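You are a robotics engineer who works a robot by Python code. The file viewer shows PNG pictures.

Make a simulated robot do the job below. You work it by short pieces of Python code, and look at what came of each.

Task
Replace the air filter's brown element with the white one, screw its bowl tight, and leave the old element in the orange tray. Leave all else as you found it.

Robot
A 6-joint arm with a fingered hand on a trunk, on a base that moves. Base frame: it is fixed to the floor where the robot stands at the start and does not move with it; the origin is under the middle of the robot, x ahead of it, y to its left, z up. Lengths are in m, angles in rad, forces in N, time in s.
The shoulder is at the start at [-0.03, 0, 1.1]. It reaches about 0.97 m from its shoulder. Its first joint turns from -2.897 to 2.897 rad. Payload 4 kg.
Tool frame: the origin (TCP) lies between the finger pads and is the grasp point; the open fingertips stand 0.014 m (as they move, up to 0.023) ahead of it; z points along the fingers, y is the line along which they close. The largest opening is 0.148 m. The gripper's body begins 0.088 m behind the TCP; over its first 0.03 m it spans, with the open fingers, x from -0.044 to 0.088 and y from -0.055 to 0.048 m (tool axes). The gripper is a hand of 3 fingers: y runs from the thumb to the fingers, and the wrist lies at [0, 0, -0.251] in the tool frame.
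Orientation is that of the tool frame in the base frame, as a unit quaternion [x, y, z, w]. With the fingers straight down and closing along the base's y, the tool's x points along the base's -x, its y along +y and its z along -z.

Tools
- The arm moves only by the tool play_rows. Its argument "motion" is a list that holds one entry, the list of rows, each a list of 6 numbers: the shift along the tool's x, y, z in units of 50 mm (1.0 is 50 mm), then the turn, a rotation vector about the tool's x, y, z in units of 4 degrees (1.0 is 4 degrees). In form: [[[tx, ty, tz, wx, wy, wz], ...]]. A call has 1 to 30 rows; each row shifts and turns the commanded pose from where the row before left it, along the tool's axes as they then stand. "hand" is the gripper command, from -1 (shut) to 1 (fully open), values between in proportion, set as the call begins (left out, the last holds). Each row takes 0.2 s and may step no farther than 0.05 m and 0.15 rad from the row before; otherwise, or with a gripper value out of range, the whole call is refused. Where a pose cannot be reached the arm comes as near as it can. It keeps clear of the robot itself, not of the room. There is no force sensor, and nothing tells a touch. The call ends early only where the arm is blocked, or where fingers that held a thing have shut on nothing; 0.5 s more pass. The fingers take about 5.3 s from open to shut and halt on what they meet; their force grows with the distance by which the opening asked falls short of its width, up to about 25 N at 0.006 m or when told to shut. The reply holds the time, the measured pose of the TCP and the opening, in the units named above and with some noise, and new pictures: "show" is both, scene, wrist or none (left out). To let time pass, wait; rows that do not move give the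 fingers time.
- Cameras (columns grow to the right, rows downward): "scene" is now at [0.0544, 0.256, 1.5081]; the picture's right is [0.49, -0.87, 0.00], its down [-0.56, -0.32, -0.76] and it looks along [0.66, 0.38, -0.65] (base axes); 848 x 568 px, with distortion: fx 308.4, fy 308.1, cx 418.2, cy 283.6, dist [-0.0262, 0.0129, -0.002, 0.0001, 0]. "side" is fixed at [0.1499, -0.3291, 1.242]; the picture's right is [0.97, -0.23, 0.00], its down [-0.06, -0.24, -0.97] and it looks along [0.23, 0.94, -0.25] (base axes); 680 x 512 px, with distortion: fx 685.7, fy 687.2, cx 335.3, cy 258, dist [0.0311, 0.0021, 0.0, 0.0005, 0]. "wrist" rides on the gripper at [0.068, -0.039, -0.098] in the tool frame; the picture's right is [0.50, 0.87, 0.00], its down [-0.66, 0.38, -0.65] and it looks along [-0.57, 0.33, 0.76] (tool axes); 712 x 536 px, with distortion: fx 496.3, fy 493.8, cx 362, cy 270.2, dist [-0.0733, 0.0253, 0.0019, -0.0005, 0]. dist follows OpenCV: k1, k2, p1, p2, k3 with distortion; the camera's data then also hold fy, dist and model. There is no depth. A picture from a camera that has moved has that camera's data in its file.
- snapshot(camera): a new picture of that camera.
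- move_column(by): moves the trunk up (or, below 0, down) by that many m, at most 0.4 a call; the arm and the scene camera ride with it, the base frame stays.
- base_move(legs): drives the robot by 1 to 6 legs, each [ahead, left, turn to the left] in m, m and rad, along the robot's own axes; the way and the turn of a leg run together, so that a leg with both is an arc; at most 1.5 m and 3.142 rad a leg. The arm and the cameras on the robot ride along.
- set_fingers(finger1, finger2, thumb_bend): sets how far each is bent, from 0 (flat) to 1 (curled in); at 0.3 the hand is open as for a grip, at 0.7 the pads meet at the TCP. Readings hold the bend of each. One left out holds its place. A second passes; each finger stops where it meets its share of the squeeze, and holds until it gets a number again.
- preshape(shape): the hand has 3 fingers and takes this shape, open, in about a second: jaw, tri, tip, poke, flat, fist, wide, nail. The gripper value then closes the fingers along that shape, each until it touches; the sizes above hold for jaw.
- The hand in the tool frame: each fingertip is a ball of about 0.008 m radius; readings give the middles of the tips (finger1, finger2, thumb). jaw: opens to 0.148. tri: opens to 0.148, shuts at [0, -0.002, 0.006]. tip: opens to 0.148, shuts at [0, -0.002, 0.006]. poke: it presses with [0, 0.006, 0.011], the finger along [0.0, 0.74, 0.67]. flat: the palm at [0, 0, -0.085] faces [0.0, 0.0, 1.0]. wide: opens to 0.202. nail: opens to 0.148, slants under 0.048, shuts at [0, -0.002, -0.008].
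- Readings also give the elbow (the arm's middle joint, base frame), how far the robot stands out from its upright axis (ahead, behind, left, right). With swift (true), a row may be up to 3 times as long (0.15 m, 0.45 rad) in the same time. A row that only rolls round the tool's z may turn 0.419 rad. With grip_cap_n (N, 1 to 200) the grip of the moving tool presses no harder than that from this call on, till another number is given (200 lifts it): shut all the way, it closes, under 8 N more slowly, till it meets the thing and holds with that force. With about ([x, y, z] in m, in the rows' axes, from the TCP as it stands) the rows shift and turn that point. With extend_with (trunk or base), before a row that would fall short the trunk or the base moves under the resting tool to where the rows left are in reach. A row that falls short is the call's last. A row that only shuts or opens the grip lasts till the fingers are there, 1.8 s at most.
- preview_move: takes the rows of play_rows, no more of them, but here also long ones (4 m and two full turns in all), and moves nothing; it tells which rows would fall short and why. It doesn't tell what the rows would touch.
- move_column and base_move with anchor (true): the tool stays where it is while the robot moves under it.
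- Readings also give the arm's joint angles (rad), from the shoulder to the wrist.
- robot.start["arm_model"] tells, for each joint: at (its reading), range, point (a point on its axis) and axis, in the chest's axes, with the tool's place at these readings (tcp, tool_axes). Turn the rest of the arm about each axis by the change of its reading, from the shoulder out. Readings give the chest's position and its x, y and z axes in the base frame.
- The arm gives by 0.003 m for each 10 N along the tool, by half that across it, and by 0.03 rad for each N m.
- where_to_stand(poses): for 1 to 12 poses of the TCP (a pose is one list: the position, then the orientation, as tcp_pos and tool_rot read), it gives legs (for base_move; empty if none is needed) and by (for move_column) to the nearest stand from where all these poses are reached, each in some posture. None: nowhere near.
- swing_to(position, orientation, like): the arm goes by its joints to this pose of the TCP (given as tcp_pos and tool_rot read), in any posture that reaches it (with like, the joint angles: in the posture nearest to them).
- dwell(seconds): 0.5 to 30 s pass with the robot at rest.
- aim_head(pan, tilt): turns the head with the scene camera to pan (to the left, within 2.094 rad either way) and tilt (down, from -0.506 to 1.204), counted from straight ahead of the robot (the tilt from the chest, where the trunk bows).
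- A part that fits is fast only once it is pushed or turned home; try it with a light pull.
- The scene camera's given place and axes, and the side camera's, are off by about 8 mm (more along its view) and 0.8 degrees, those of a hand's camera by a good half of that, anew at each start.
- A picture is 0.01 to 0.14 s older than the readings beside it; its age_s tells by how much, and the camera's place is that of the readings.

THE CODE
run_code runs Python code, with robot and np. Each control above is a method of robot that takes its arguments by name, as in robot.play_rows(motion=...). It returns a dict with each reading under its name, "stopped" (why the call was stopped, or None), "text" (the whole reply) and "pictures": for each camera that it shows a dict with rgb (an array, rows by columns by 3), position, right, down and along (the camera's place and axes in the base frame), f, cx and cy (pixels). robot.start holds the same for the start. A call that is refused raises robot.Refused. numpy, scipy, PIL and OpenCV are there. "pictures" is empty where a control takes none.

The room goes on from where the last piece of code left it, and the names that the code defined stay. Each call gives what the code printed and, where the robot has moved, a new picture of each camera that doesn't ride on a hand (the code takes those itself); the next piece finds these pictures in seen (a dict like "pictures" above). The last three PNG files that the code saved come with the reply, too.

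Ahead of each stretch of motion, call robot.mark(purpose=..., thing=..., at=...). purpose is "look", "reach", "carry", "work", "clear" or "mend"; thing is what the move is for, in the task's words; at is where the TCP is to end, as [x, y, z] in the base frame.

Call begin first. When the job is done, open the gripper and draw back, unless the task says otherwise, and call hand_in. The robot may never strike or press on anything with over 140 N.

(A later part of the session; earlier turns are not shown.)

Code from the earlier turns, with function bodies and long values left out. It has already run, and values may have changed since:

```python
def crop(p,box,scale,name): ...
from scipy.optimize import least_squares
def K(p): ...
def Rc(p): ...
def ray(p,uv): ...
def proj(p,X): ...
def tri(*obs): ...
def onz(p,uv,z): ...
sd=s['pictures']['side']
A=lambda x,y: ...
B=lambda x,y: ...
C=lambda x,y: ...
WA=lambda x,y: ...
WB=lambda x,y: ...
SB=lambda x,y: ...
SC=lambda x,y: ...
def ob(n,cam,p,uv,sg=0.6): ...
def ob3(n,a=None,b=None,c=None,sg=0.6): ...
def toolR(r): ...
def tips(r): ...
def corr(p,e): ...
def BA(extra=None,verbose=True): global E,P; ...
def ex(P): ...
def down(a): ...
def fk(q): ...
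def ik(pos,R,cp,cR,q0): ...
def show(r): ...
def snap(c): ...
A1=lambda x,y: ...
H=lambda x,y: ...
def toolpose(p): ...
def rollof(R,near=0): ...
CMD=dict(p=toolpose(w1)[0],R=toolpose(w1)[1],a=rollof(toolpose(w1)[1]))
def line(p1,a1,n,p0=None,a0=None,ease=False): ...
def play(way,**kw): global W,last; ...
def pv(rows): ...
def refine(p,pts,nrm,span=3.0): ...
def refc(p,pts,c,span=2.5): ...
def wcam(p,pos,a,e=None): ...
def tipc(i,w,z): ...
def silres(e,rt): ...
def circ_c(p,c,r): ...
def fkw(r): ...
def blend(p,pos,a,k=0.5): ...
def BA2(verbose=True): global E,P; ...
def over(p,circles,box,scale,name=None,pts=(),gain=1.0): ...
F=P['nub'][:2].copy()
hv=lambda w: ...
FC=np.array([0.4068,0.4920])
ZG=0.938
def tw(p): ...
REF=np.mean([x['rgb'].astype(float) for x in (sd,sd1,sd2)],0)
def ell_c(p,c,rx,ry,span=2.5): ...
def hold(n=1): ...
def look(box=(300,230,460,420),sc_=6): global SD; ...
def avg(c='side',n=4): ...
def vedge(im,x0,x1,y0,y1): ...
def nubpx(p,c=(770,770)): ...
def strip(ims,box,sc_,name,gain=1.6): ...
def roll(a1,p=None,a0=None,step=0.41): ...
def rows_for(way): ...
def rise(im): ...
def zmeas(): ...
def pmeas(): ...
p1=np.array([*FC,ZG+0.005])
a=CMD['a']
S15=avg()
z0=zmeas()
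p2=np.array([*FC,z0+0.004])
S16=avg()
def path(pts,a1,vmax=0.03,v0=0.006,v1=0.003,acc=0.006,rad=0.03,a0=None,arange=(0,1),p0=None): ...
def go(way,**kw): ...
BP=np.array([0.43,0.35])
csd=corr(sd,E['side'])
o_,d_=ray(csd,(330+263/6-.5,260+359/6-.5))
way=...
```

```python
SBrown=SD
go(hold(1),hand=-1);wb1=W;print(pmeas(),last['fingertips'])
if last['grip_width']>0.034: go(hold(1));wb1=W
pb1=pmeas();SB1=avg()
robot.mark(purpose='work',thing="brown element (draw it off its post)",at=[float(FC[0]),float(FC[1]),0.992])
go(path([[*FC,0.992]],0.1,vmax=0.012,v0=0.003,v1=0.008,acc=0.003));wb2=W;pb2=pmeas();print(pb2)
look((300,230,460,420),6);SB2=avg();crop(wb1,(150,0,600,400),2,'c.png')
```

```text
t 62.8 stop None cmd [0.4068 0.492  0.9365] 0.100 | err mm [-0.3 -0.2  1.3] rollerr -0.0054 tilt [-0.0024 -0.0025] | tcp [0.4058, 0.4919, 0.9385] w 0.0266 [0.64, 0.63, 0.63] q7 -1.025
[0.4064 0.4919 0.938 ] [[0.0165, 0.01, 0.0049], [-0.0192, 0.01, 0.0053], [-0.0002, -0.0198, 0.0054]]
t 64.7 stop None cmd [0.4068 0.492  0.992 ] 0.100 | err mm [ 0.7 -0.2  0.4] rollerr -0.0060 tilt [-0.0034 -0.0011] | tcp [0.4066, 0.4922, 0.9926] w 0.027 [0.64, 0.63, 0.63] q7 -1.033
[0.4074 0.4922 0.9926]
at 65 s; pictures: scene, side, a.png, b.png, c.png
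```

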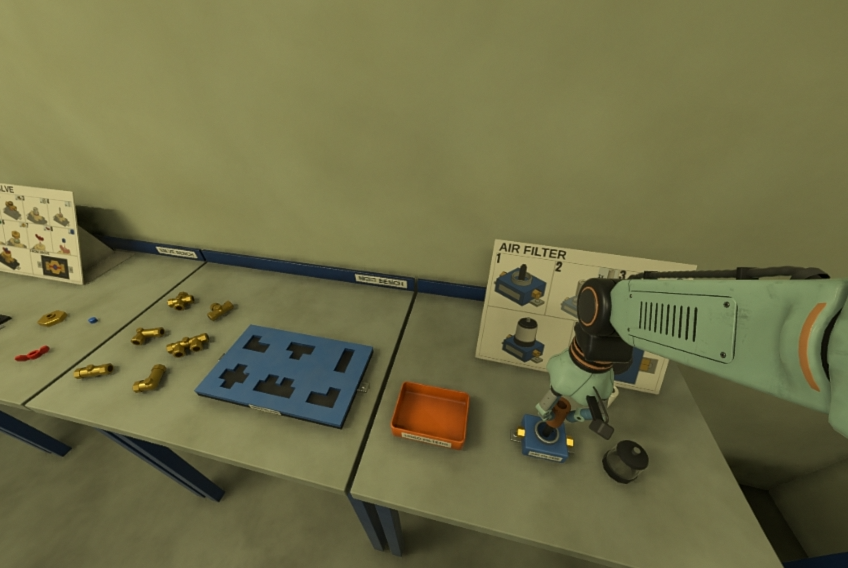

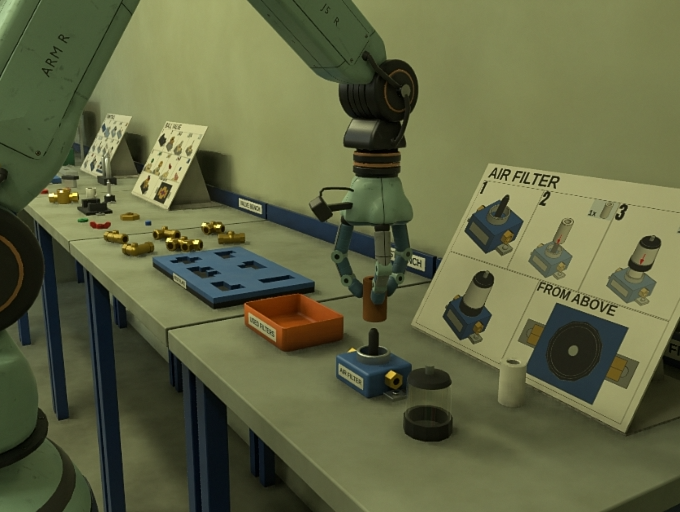

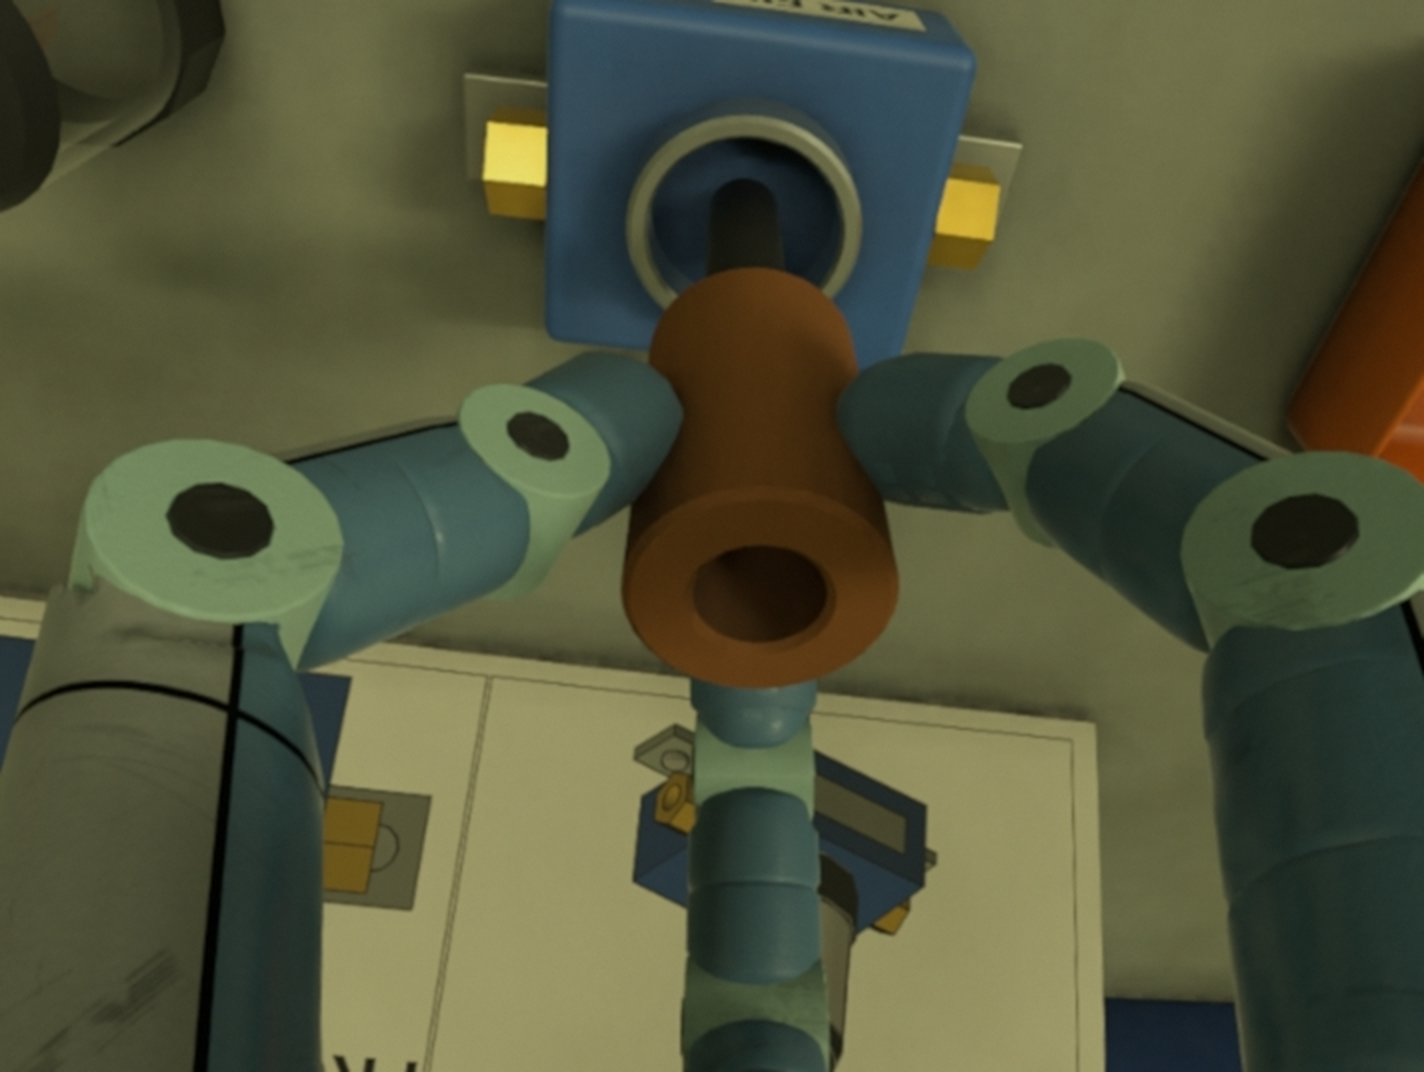

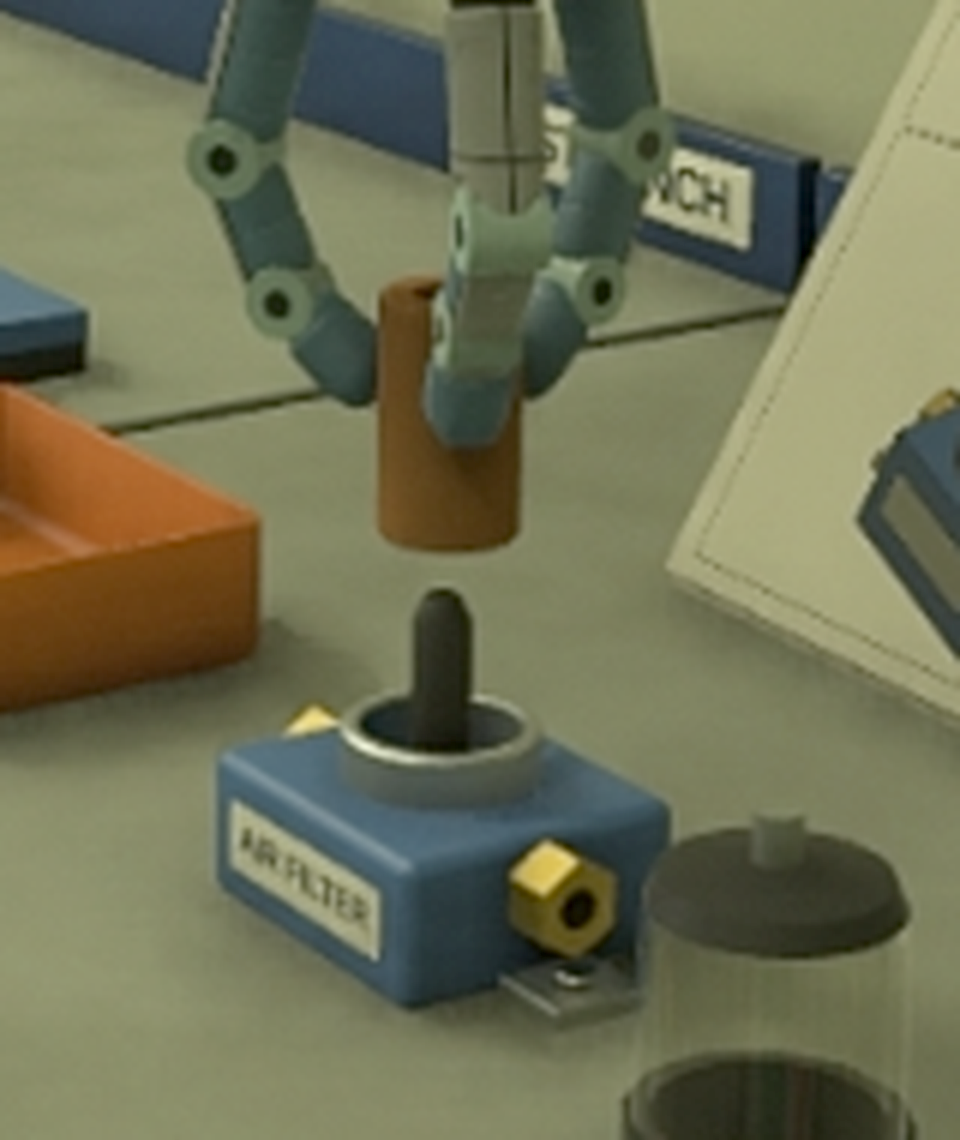

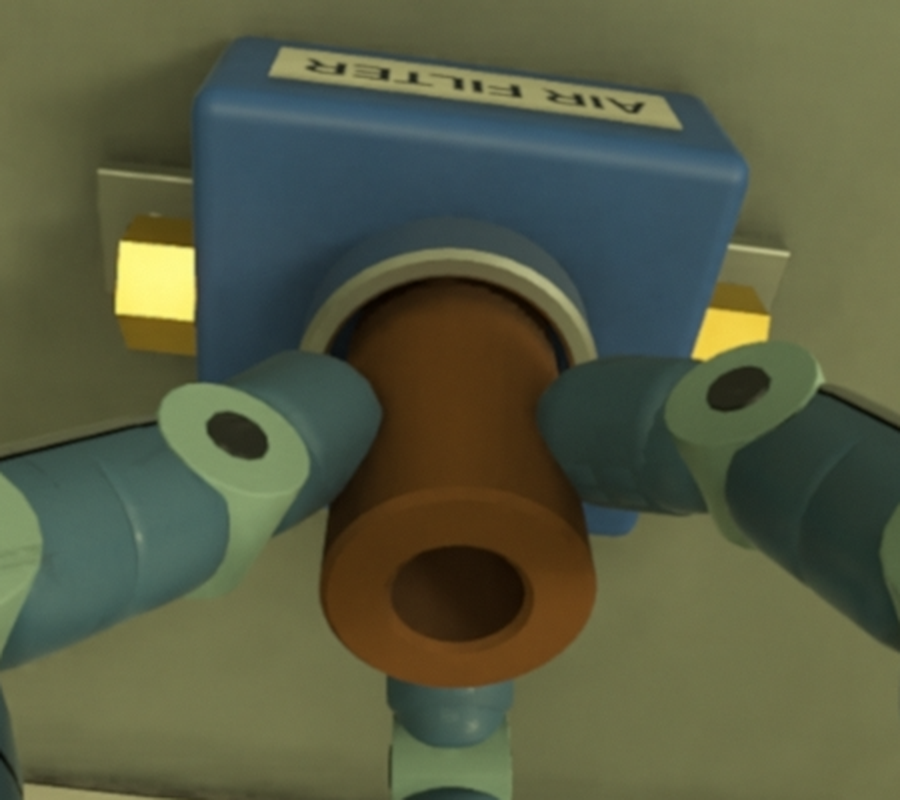

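```python
TR=np.mean([P[k] for k in('t1','t2','t3','t4')],0)[:2];print(TR)
robot.mark(purpose='carry',thing="brown element (to the orange tray)",at=[float(TR[0]),float(TR[1]),0.905])
mid=FC+(TR-FC)*0.3
way=path([[*mid,1.0],[*TR,0.99],[*TR,0.909]],-0.2,vmax=0.04,rad=[0.06,0.04],arange=(0,0.8),v0=0.008,v1=0.004,acc=0.008)
way+=line([*TR,0.904],-0.2,2,p0=way[-1][0],a0=-0.2)
print(len(way));go(way);print(pmeas());look((220,230,380,370),8)
```

```text
[0.3378 0.7139]
14
t 67.6 stop None cmd [0.3378 0.7139 0.904 ] -0.200 | err mm [-1.1  1.   2.4] rollerr -0.0077 tilt [-0.0021  0.0001] | tcp [0.3366, 0.7149, 0.9058] w 0.0273 [0.64, 0.63, 0.63] q7 -0.838
[0.3367 0.7148 0.906 ]
at 68 s; pictures: scene, side, a.png, b.png
```

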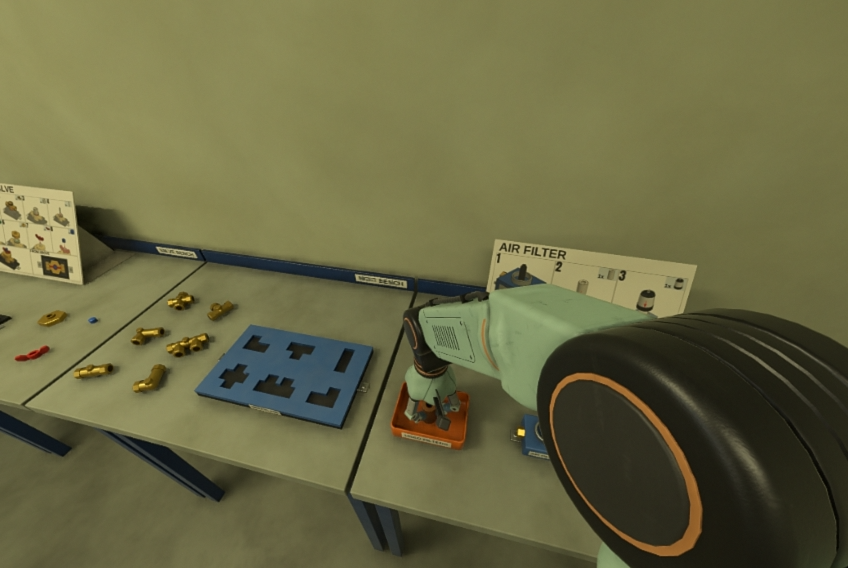

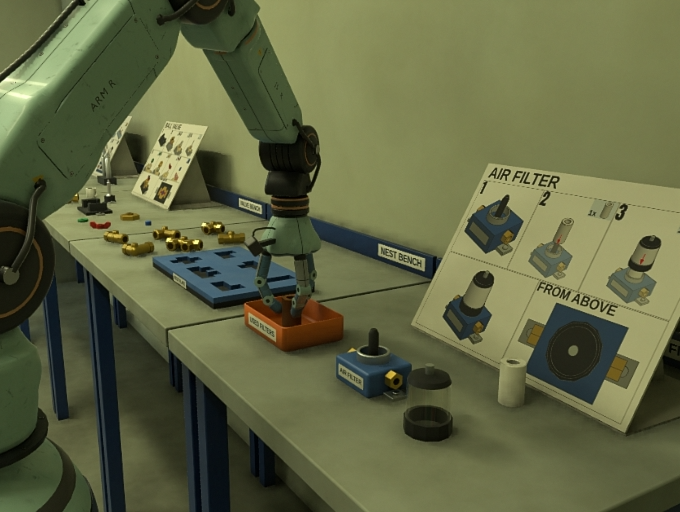

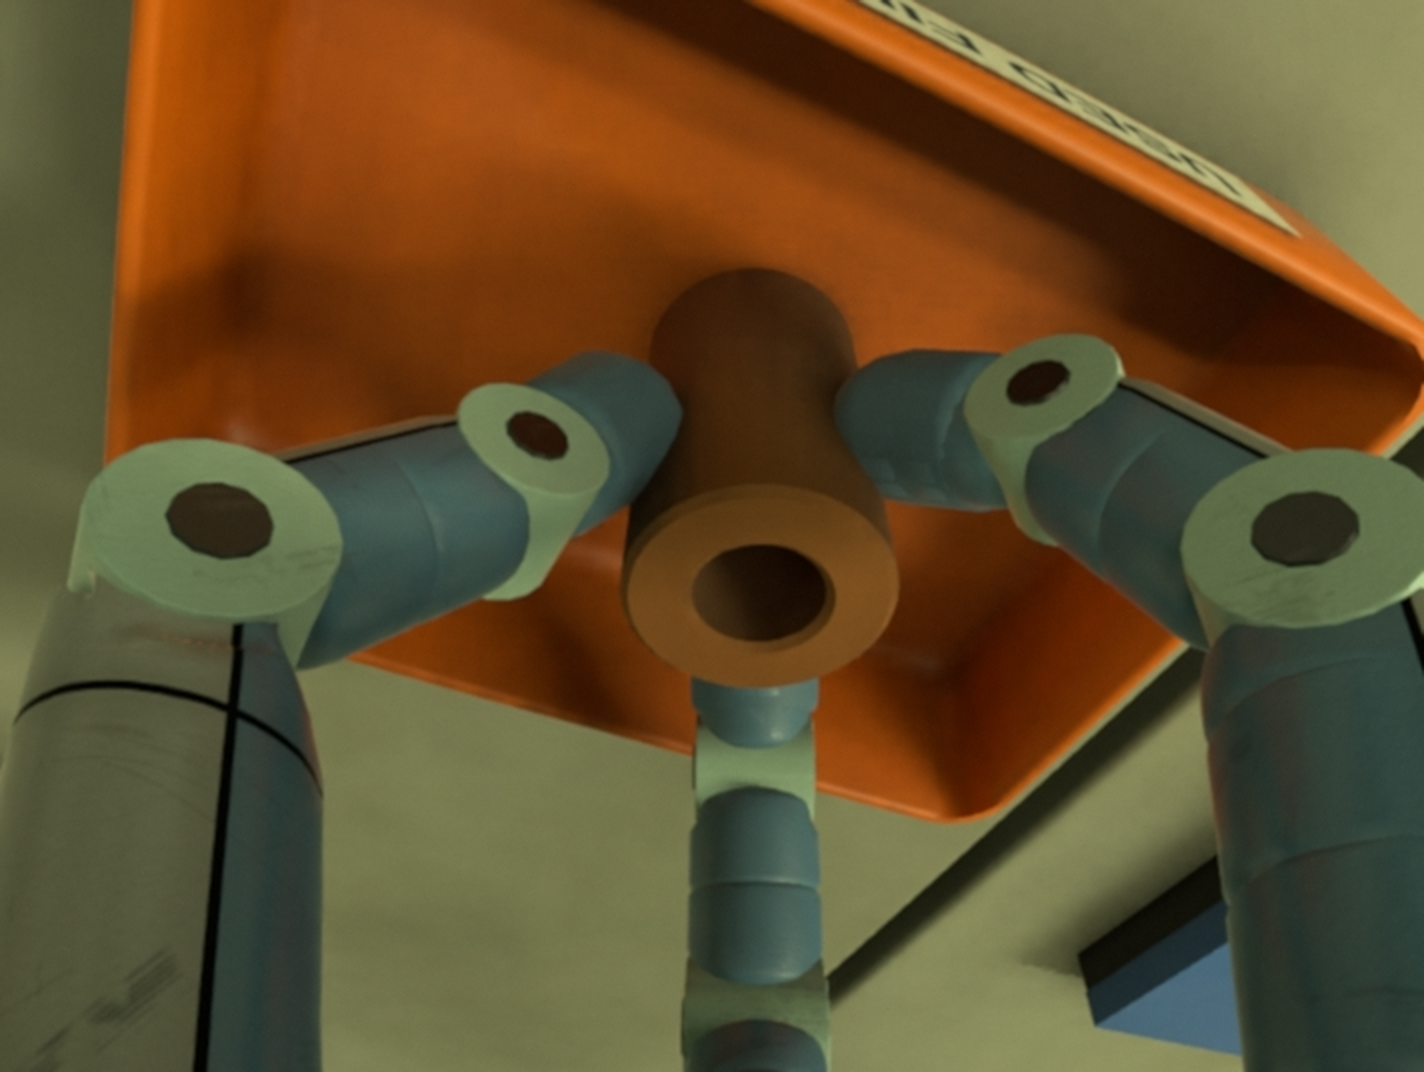

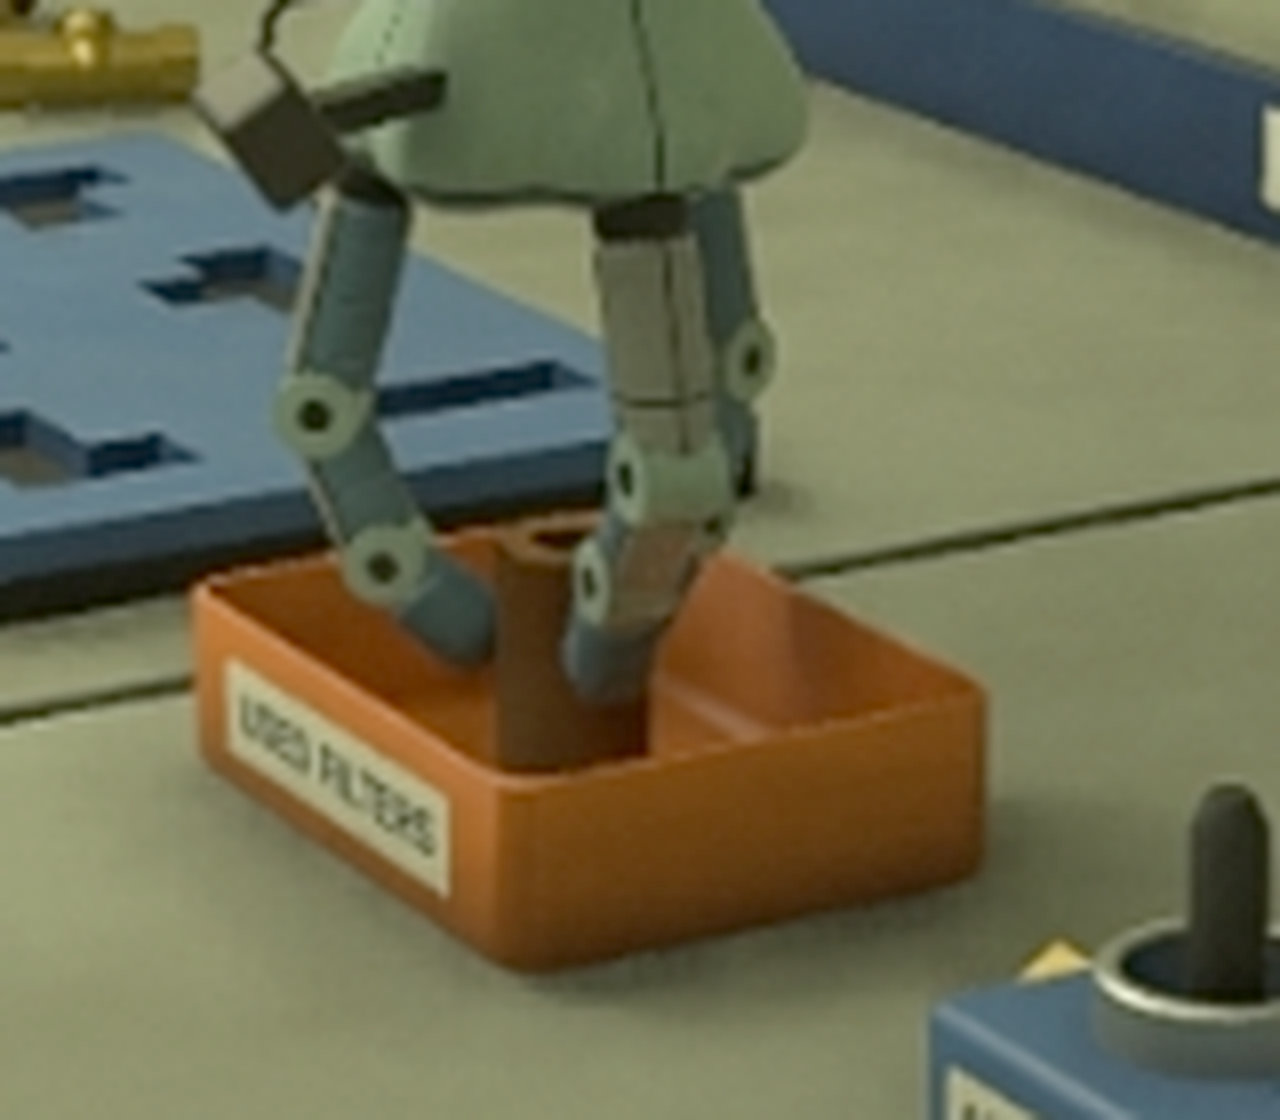

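```python
robot.mark(purpose='clear',thing="brown element",at=[float(TR[0]),float(TR[1]),0.95])
go(hold(1),hand=hv(0.050))
WH=P['white'][:2].copy()
robot.mark(purpose='reach',thing="white element",at=[float(WH[0]),float(WH[1]),0.902])
way=path([[*TR,0.99],[*WH,0.99],[*WH,0.945]],0.1,vmax=0.045,rad=[0.045,0.05],arange=(0.2,0.9),v0=0.008,v1=0.008,acc=0.009)
print(len(way));go(way);pw0=pmeas();print(pw0);ww0=W
SD=snap('side');over(SD,[],(220,250,600,450),4,'b.png',gain=1.4)
bw=corr(blend(W,CMD['p'],CMD['a'],.7),E['wrist'])
_=over(bw,[(*P['white'],.0158),(*P['white'],.008),(*WH,.860,.0158)],(0,0,712,536),2,'a.png')
```

```text
t 68.8 stop None cmd [0.3378 0.7139 0.904 ] -0.200 | err mm [-1.4  0.8  1.8] rollerr -0.0077 tilt [-0.0025 -0.0002] | tcp [0.3376, 0.7142, 0.9054] w 0.0521 [0.56, 0.56, 0.56] q7 -0.836
15
t 72.3 stop None cmd [0.5601 0.3969 0.945 ] 0.100 | err mm [1.1 0.8 1.4] rollerr -0.0047 tilt [0.0028 0.0023] | tcp [0.561, 0.3975, 0.9461] w 0.0522 [0.56, 0.56, 0.56] q7 -1.328
[0.5611 0.398  0.9464]
at 72 s; pictures: scene, side, b.png, a.png
```

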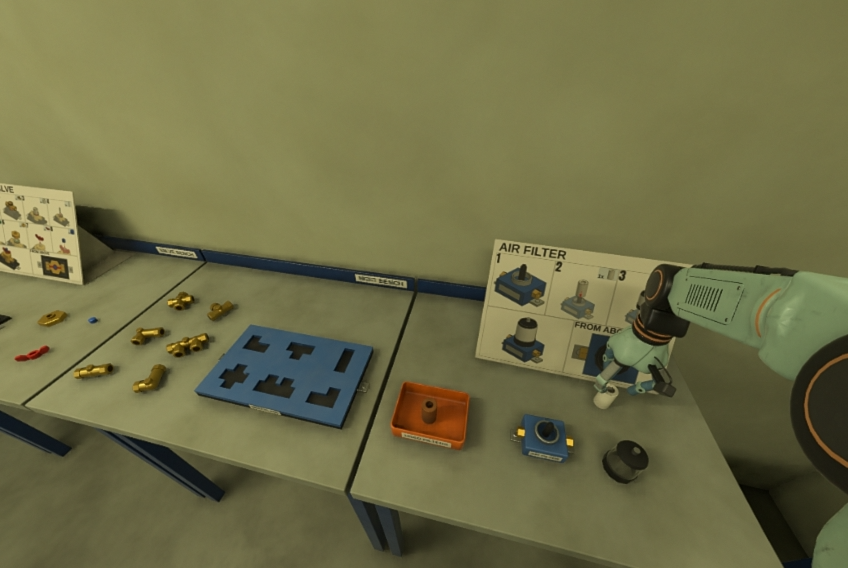

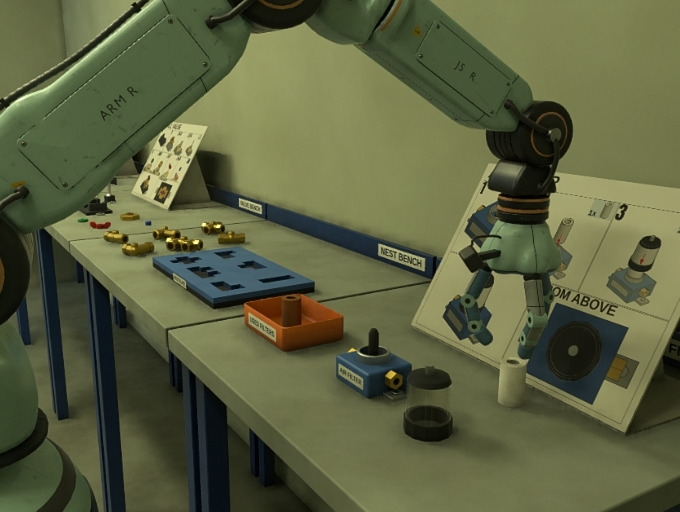

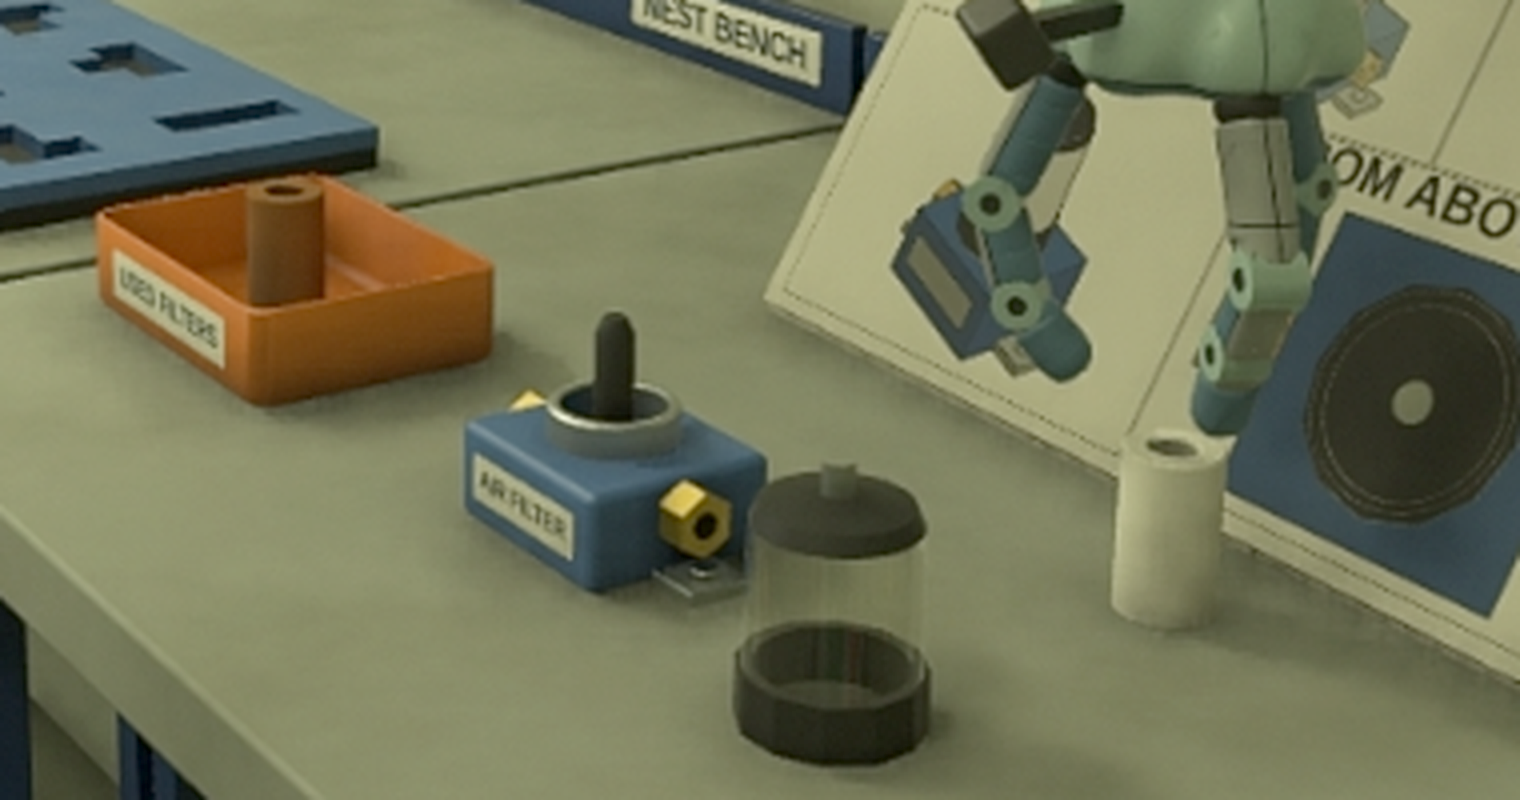

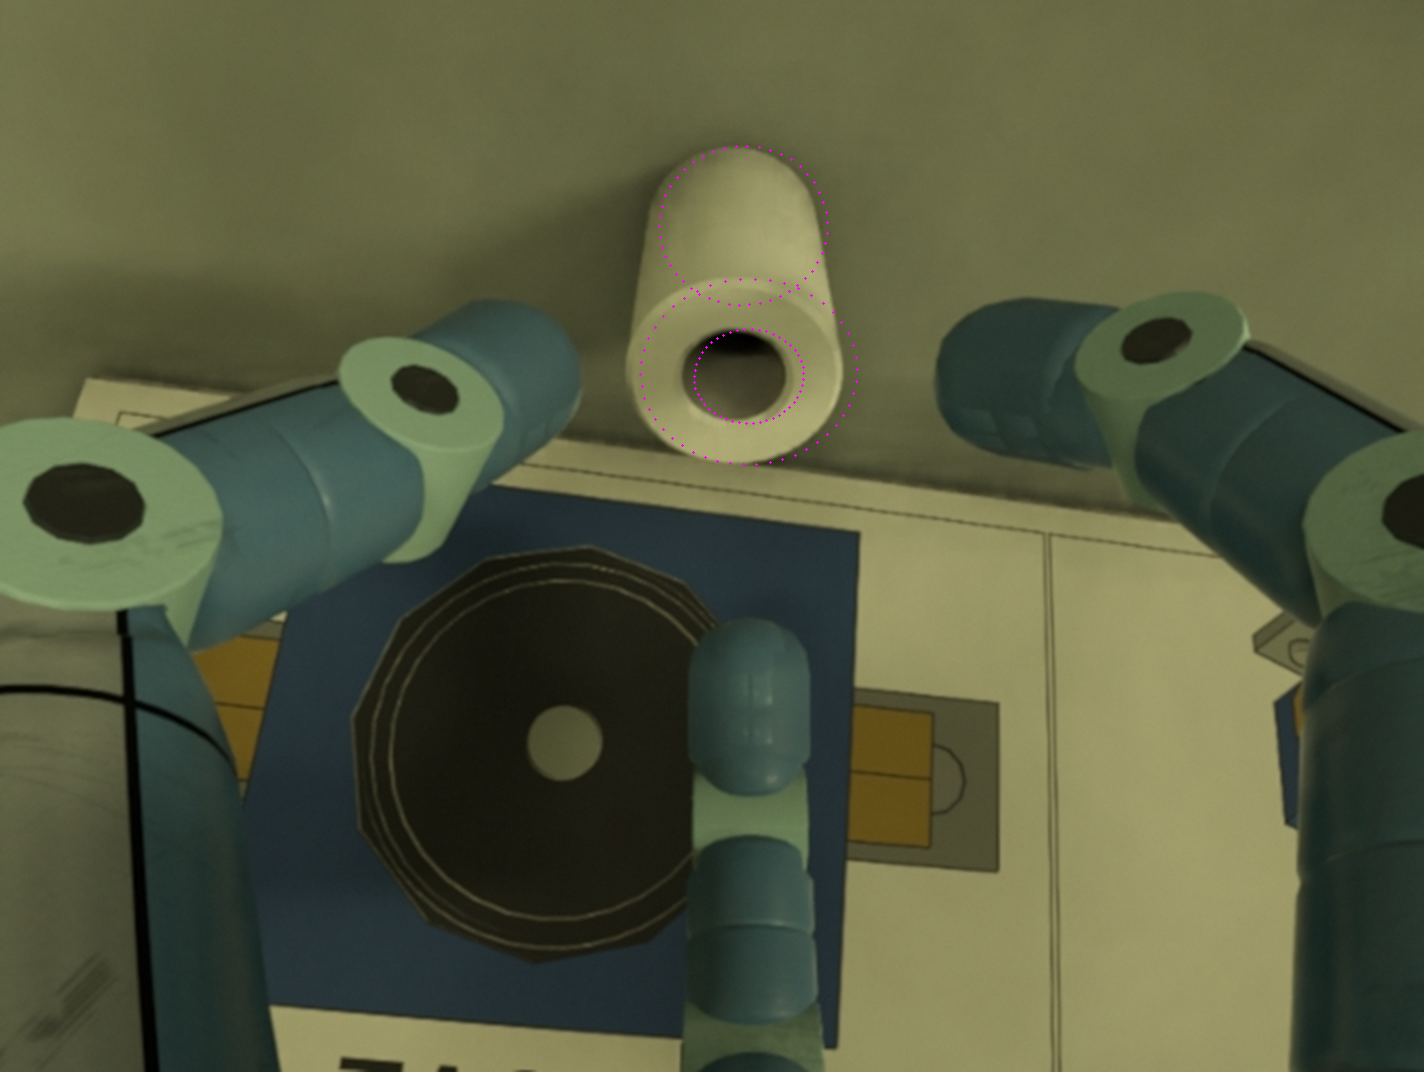

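```python
def circ3(cam,c,rx,ry,z,span=3,ang=(0,360),n=32):
    an=np.radians(np.linspace(*ang,n,endpoint=False));pts=refc(cam,[(c[0]+rx*np.cos(t),c[1]+ry*np.sin(t)) for t in an],c,span)
    X=np.array([onz(cam,uv,z)[:2] for uv in pts])
    o=least_squares(lambda x:(np.linalg.norm(X-x[:2],axis=1)-x[2])/.0002,np.r_[X.mean(0),.015],loss='cauchy',x_scale=.001);return o.x
cw=circ3(bw,(734,371),107,93,0.9127,ang=(-20,200));print(cw)
WC=cw[:2]-(pw0-CMD['p'])[:2]*0.7;print(WC)
go(path([[*WC,0.925],[*WC,0.901]],0.1,vmax=0.014,v0=0.008,v1=0.004,acc=0.005,rad=0.01),hand=hv(0.042));print(pmeas());ww1=W
print('white in tool',circ3(tw(W),(758,583),137,101,pmeas()[2]-0.9127,span=6,ang=(-20,200)),'brown held',circ3(tw(wb2),(760,587),137,101,0.938-0.9484,ang=(-20,200)))
look((440,270,600,430),7)
```

```text
[0.5612 0.3952 0.0157]
[0.5605 0.3944]
t 73.6 stop None cmd [0.5605 0.3944 0.901 ] 0.100 | err mm [ 1.4 -0.3 -0.3] rollerr -0.0047 tilt [0.0027 0.0025] | tcp [0.5605, 0.3941, 0.9016] w 0.0426 [0.59, 0.59, 0.59] q7 -1.333
[0.5612 0.3945 0.9013]
white in tool [-0.0001 -0.0002  0.0158] brown held [-0.0018  0.0013  0.016 ]
at 74 s; pictures: scene, side, a.png, b.png
```

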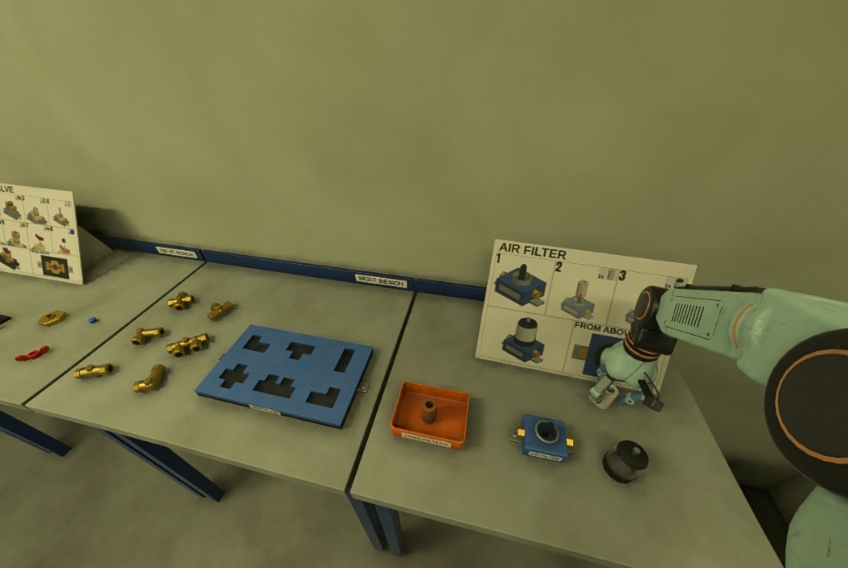

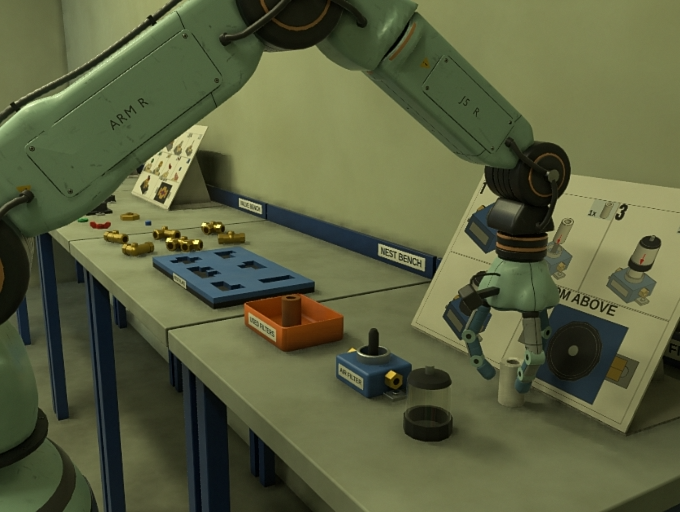

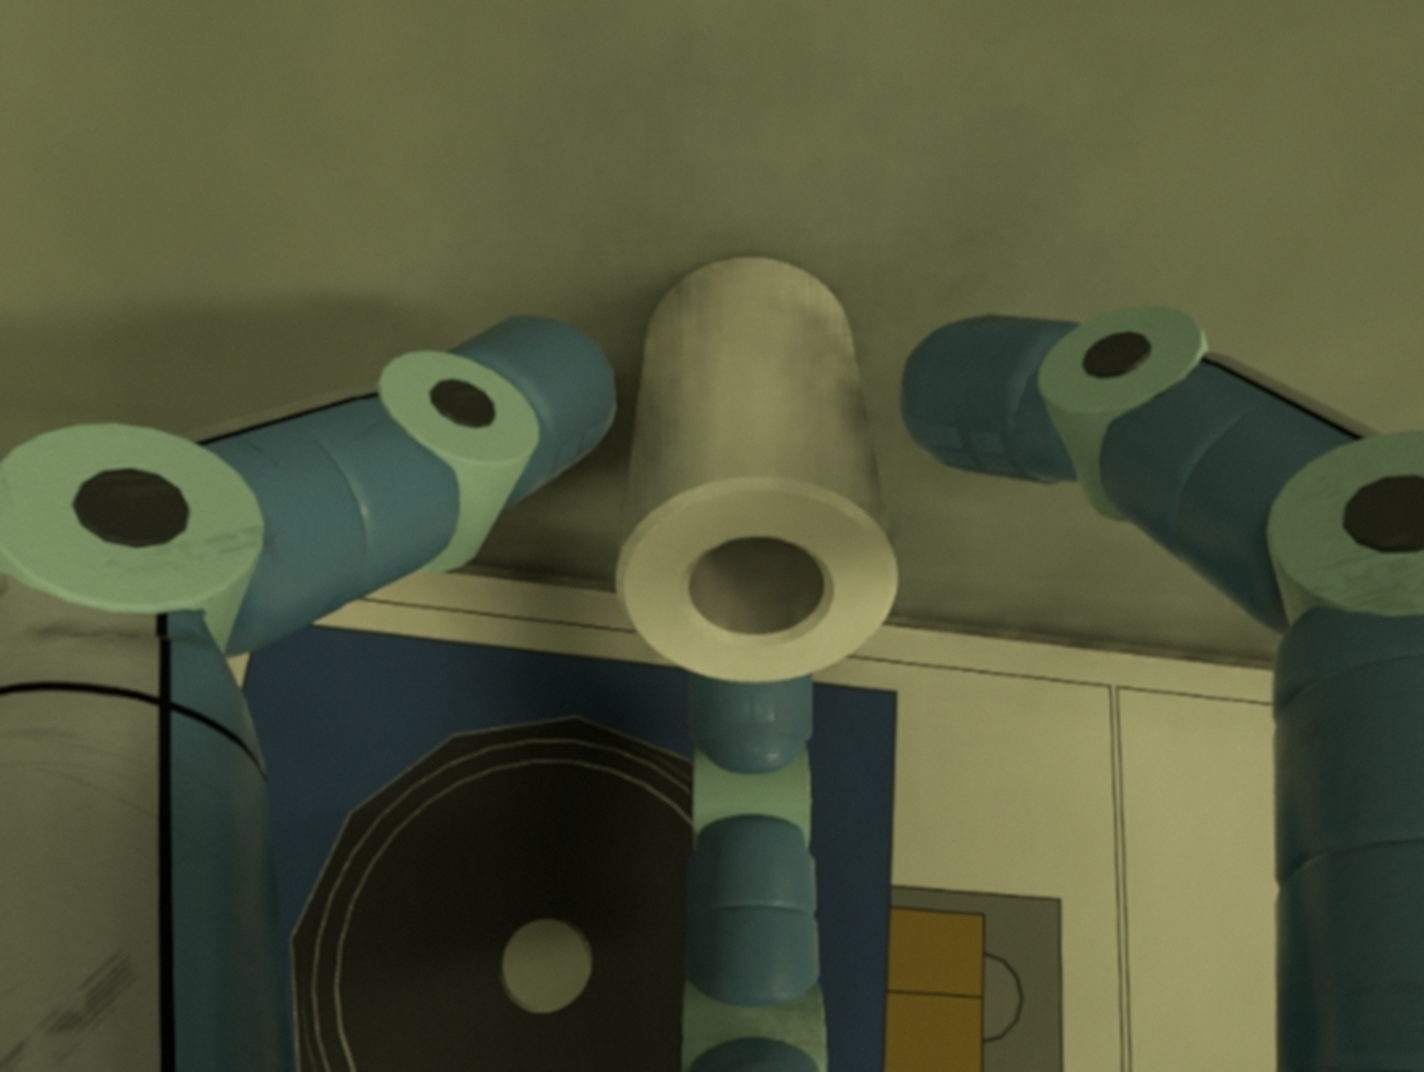

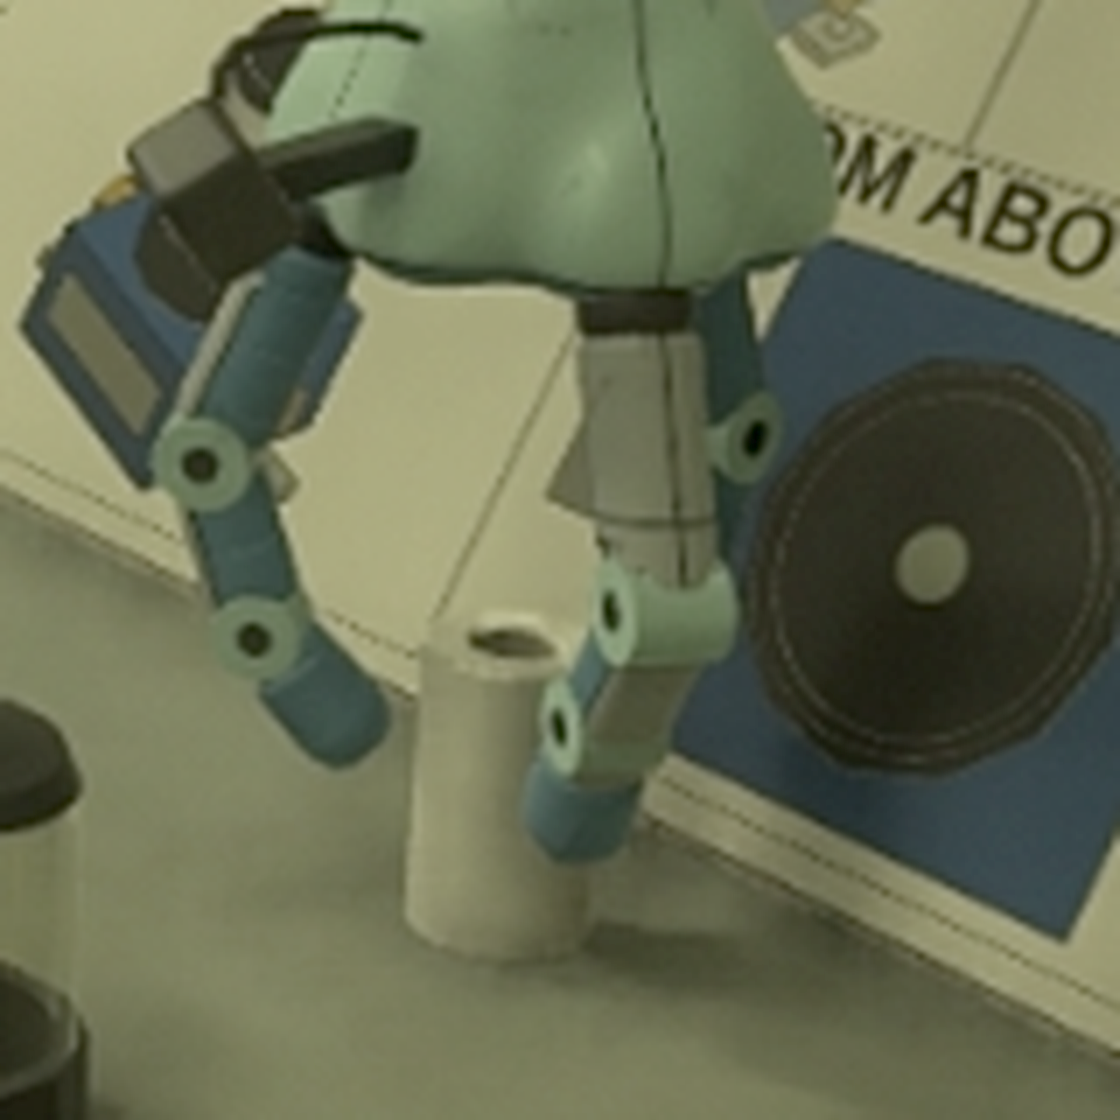

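```python
go(hold(1),hand=-1);ww2=W;pw2=pmeas();print(pw2,last['fingertips'])
cwh=circ3(tw(W),(758,585),138,101,-0.0114,span=6,ang=(-20,200));print('white in tool',cwh)
if 0.022<last['grip_width']<0.033:
    robot.mark(purpose='carry',thing="white element (onto the filter's post)",at=[float(FC[0]),float(FC[1]),0.937])
    way=path([[*WC,1.012],[*FC,1.012],[*FC,0.987]],0.1,vmax=0.035,rad=[0.07,0.03],v0=0.006,v1=0.005,acc=0.008)
    print(len(way));go(way);pw3=pmeas();print(pw3);ww3=W
    print('white in tool',circ3(tw(W),(758,585),138,101,-0.0114,span=6,ang=(-20,200)))
look((330,250,420,380),10)
```

```text
t 75.0 stop None cmd [0.5605 0.3944 0.901 ] 0.100 | err mm [ 1.3 -0.1 -0.1] rollerr -0.0046 tilt [0.0031 0.0026] | tcp [0.5605, 0.3942, 0.9018] w 0.0279 [0.63, 0.64, 0.63] q7 -1.333
[0.5612 0.3946 0.9015] [[0.0178, 0.0112, 0.0049], [-0.0183, 0.0095, 0.0049], [0.0, -0.0188, 0.0054]]
white in tool [-0.0014  0.002   0.016 ]
13
t 78.1 stop None cmd [0.4068 0.492  0.987 ] 0.100 | err mm [-0.4  0.8  1.7] rollerr -0.0031 tilt [-0.0045 -0.0016] | tcp [0.4069, 0.4925, 0.9871] w 0.0279 [0.64, 0.64, 0.63] q7 -1.03
[0.4068 0.4927 0.988 ]
white in tool [-0.0015  0.0022  0.0157]
at 78 s; pictures: scene, side, a.png, b.png
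```

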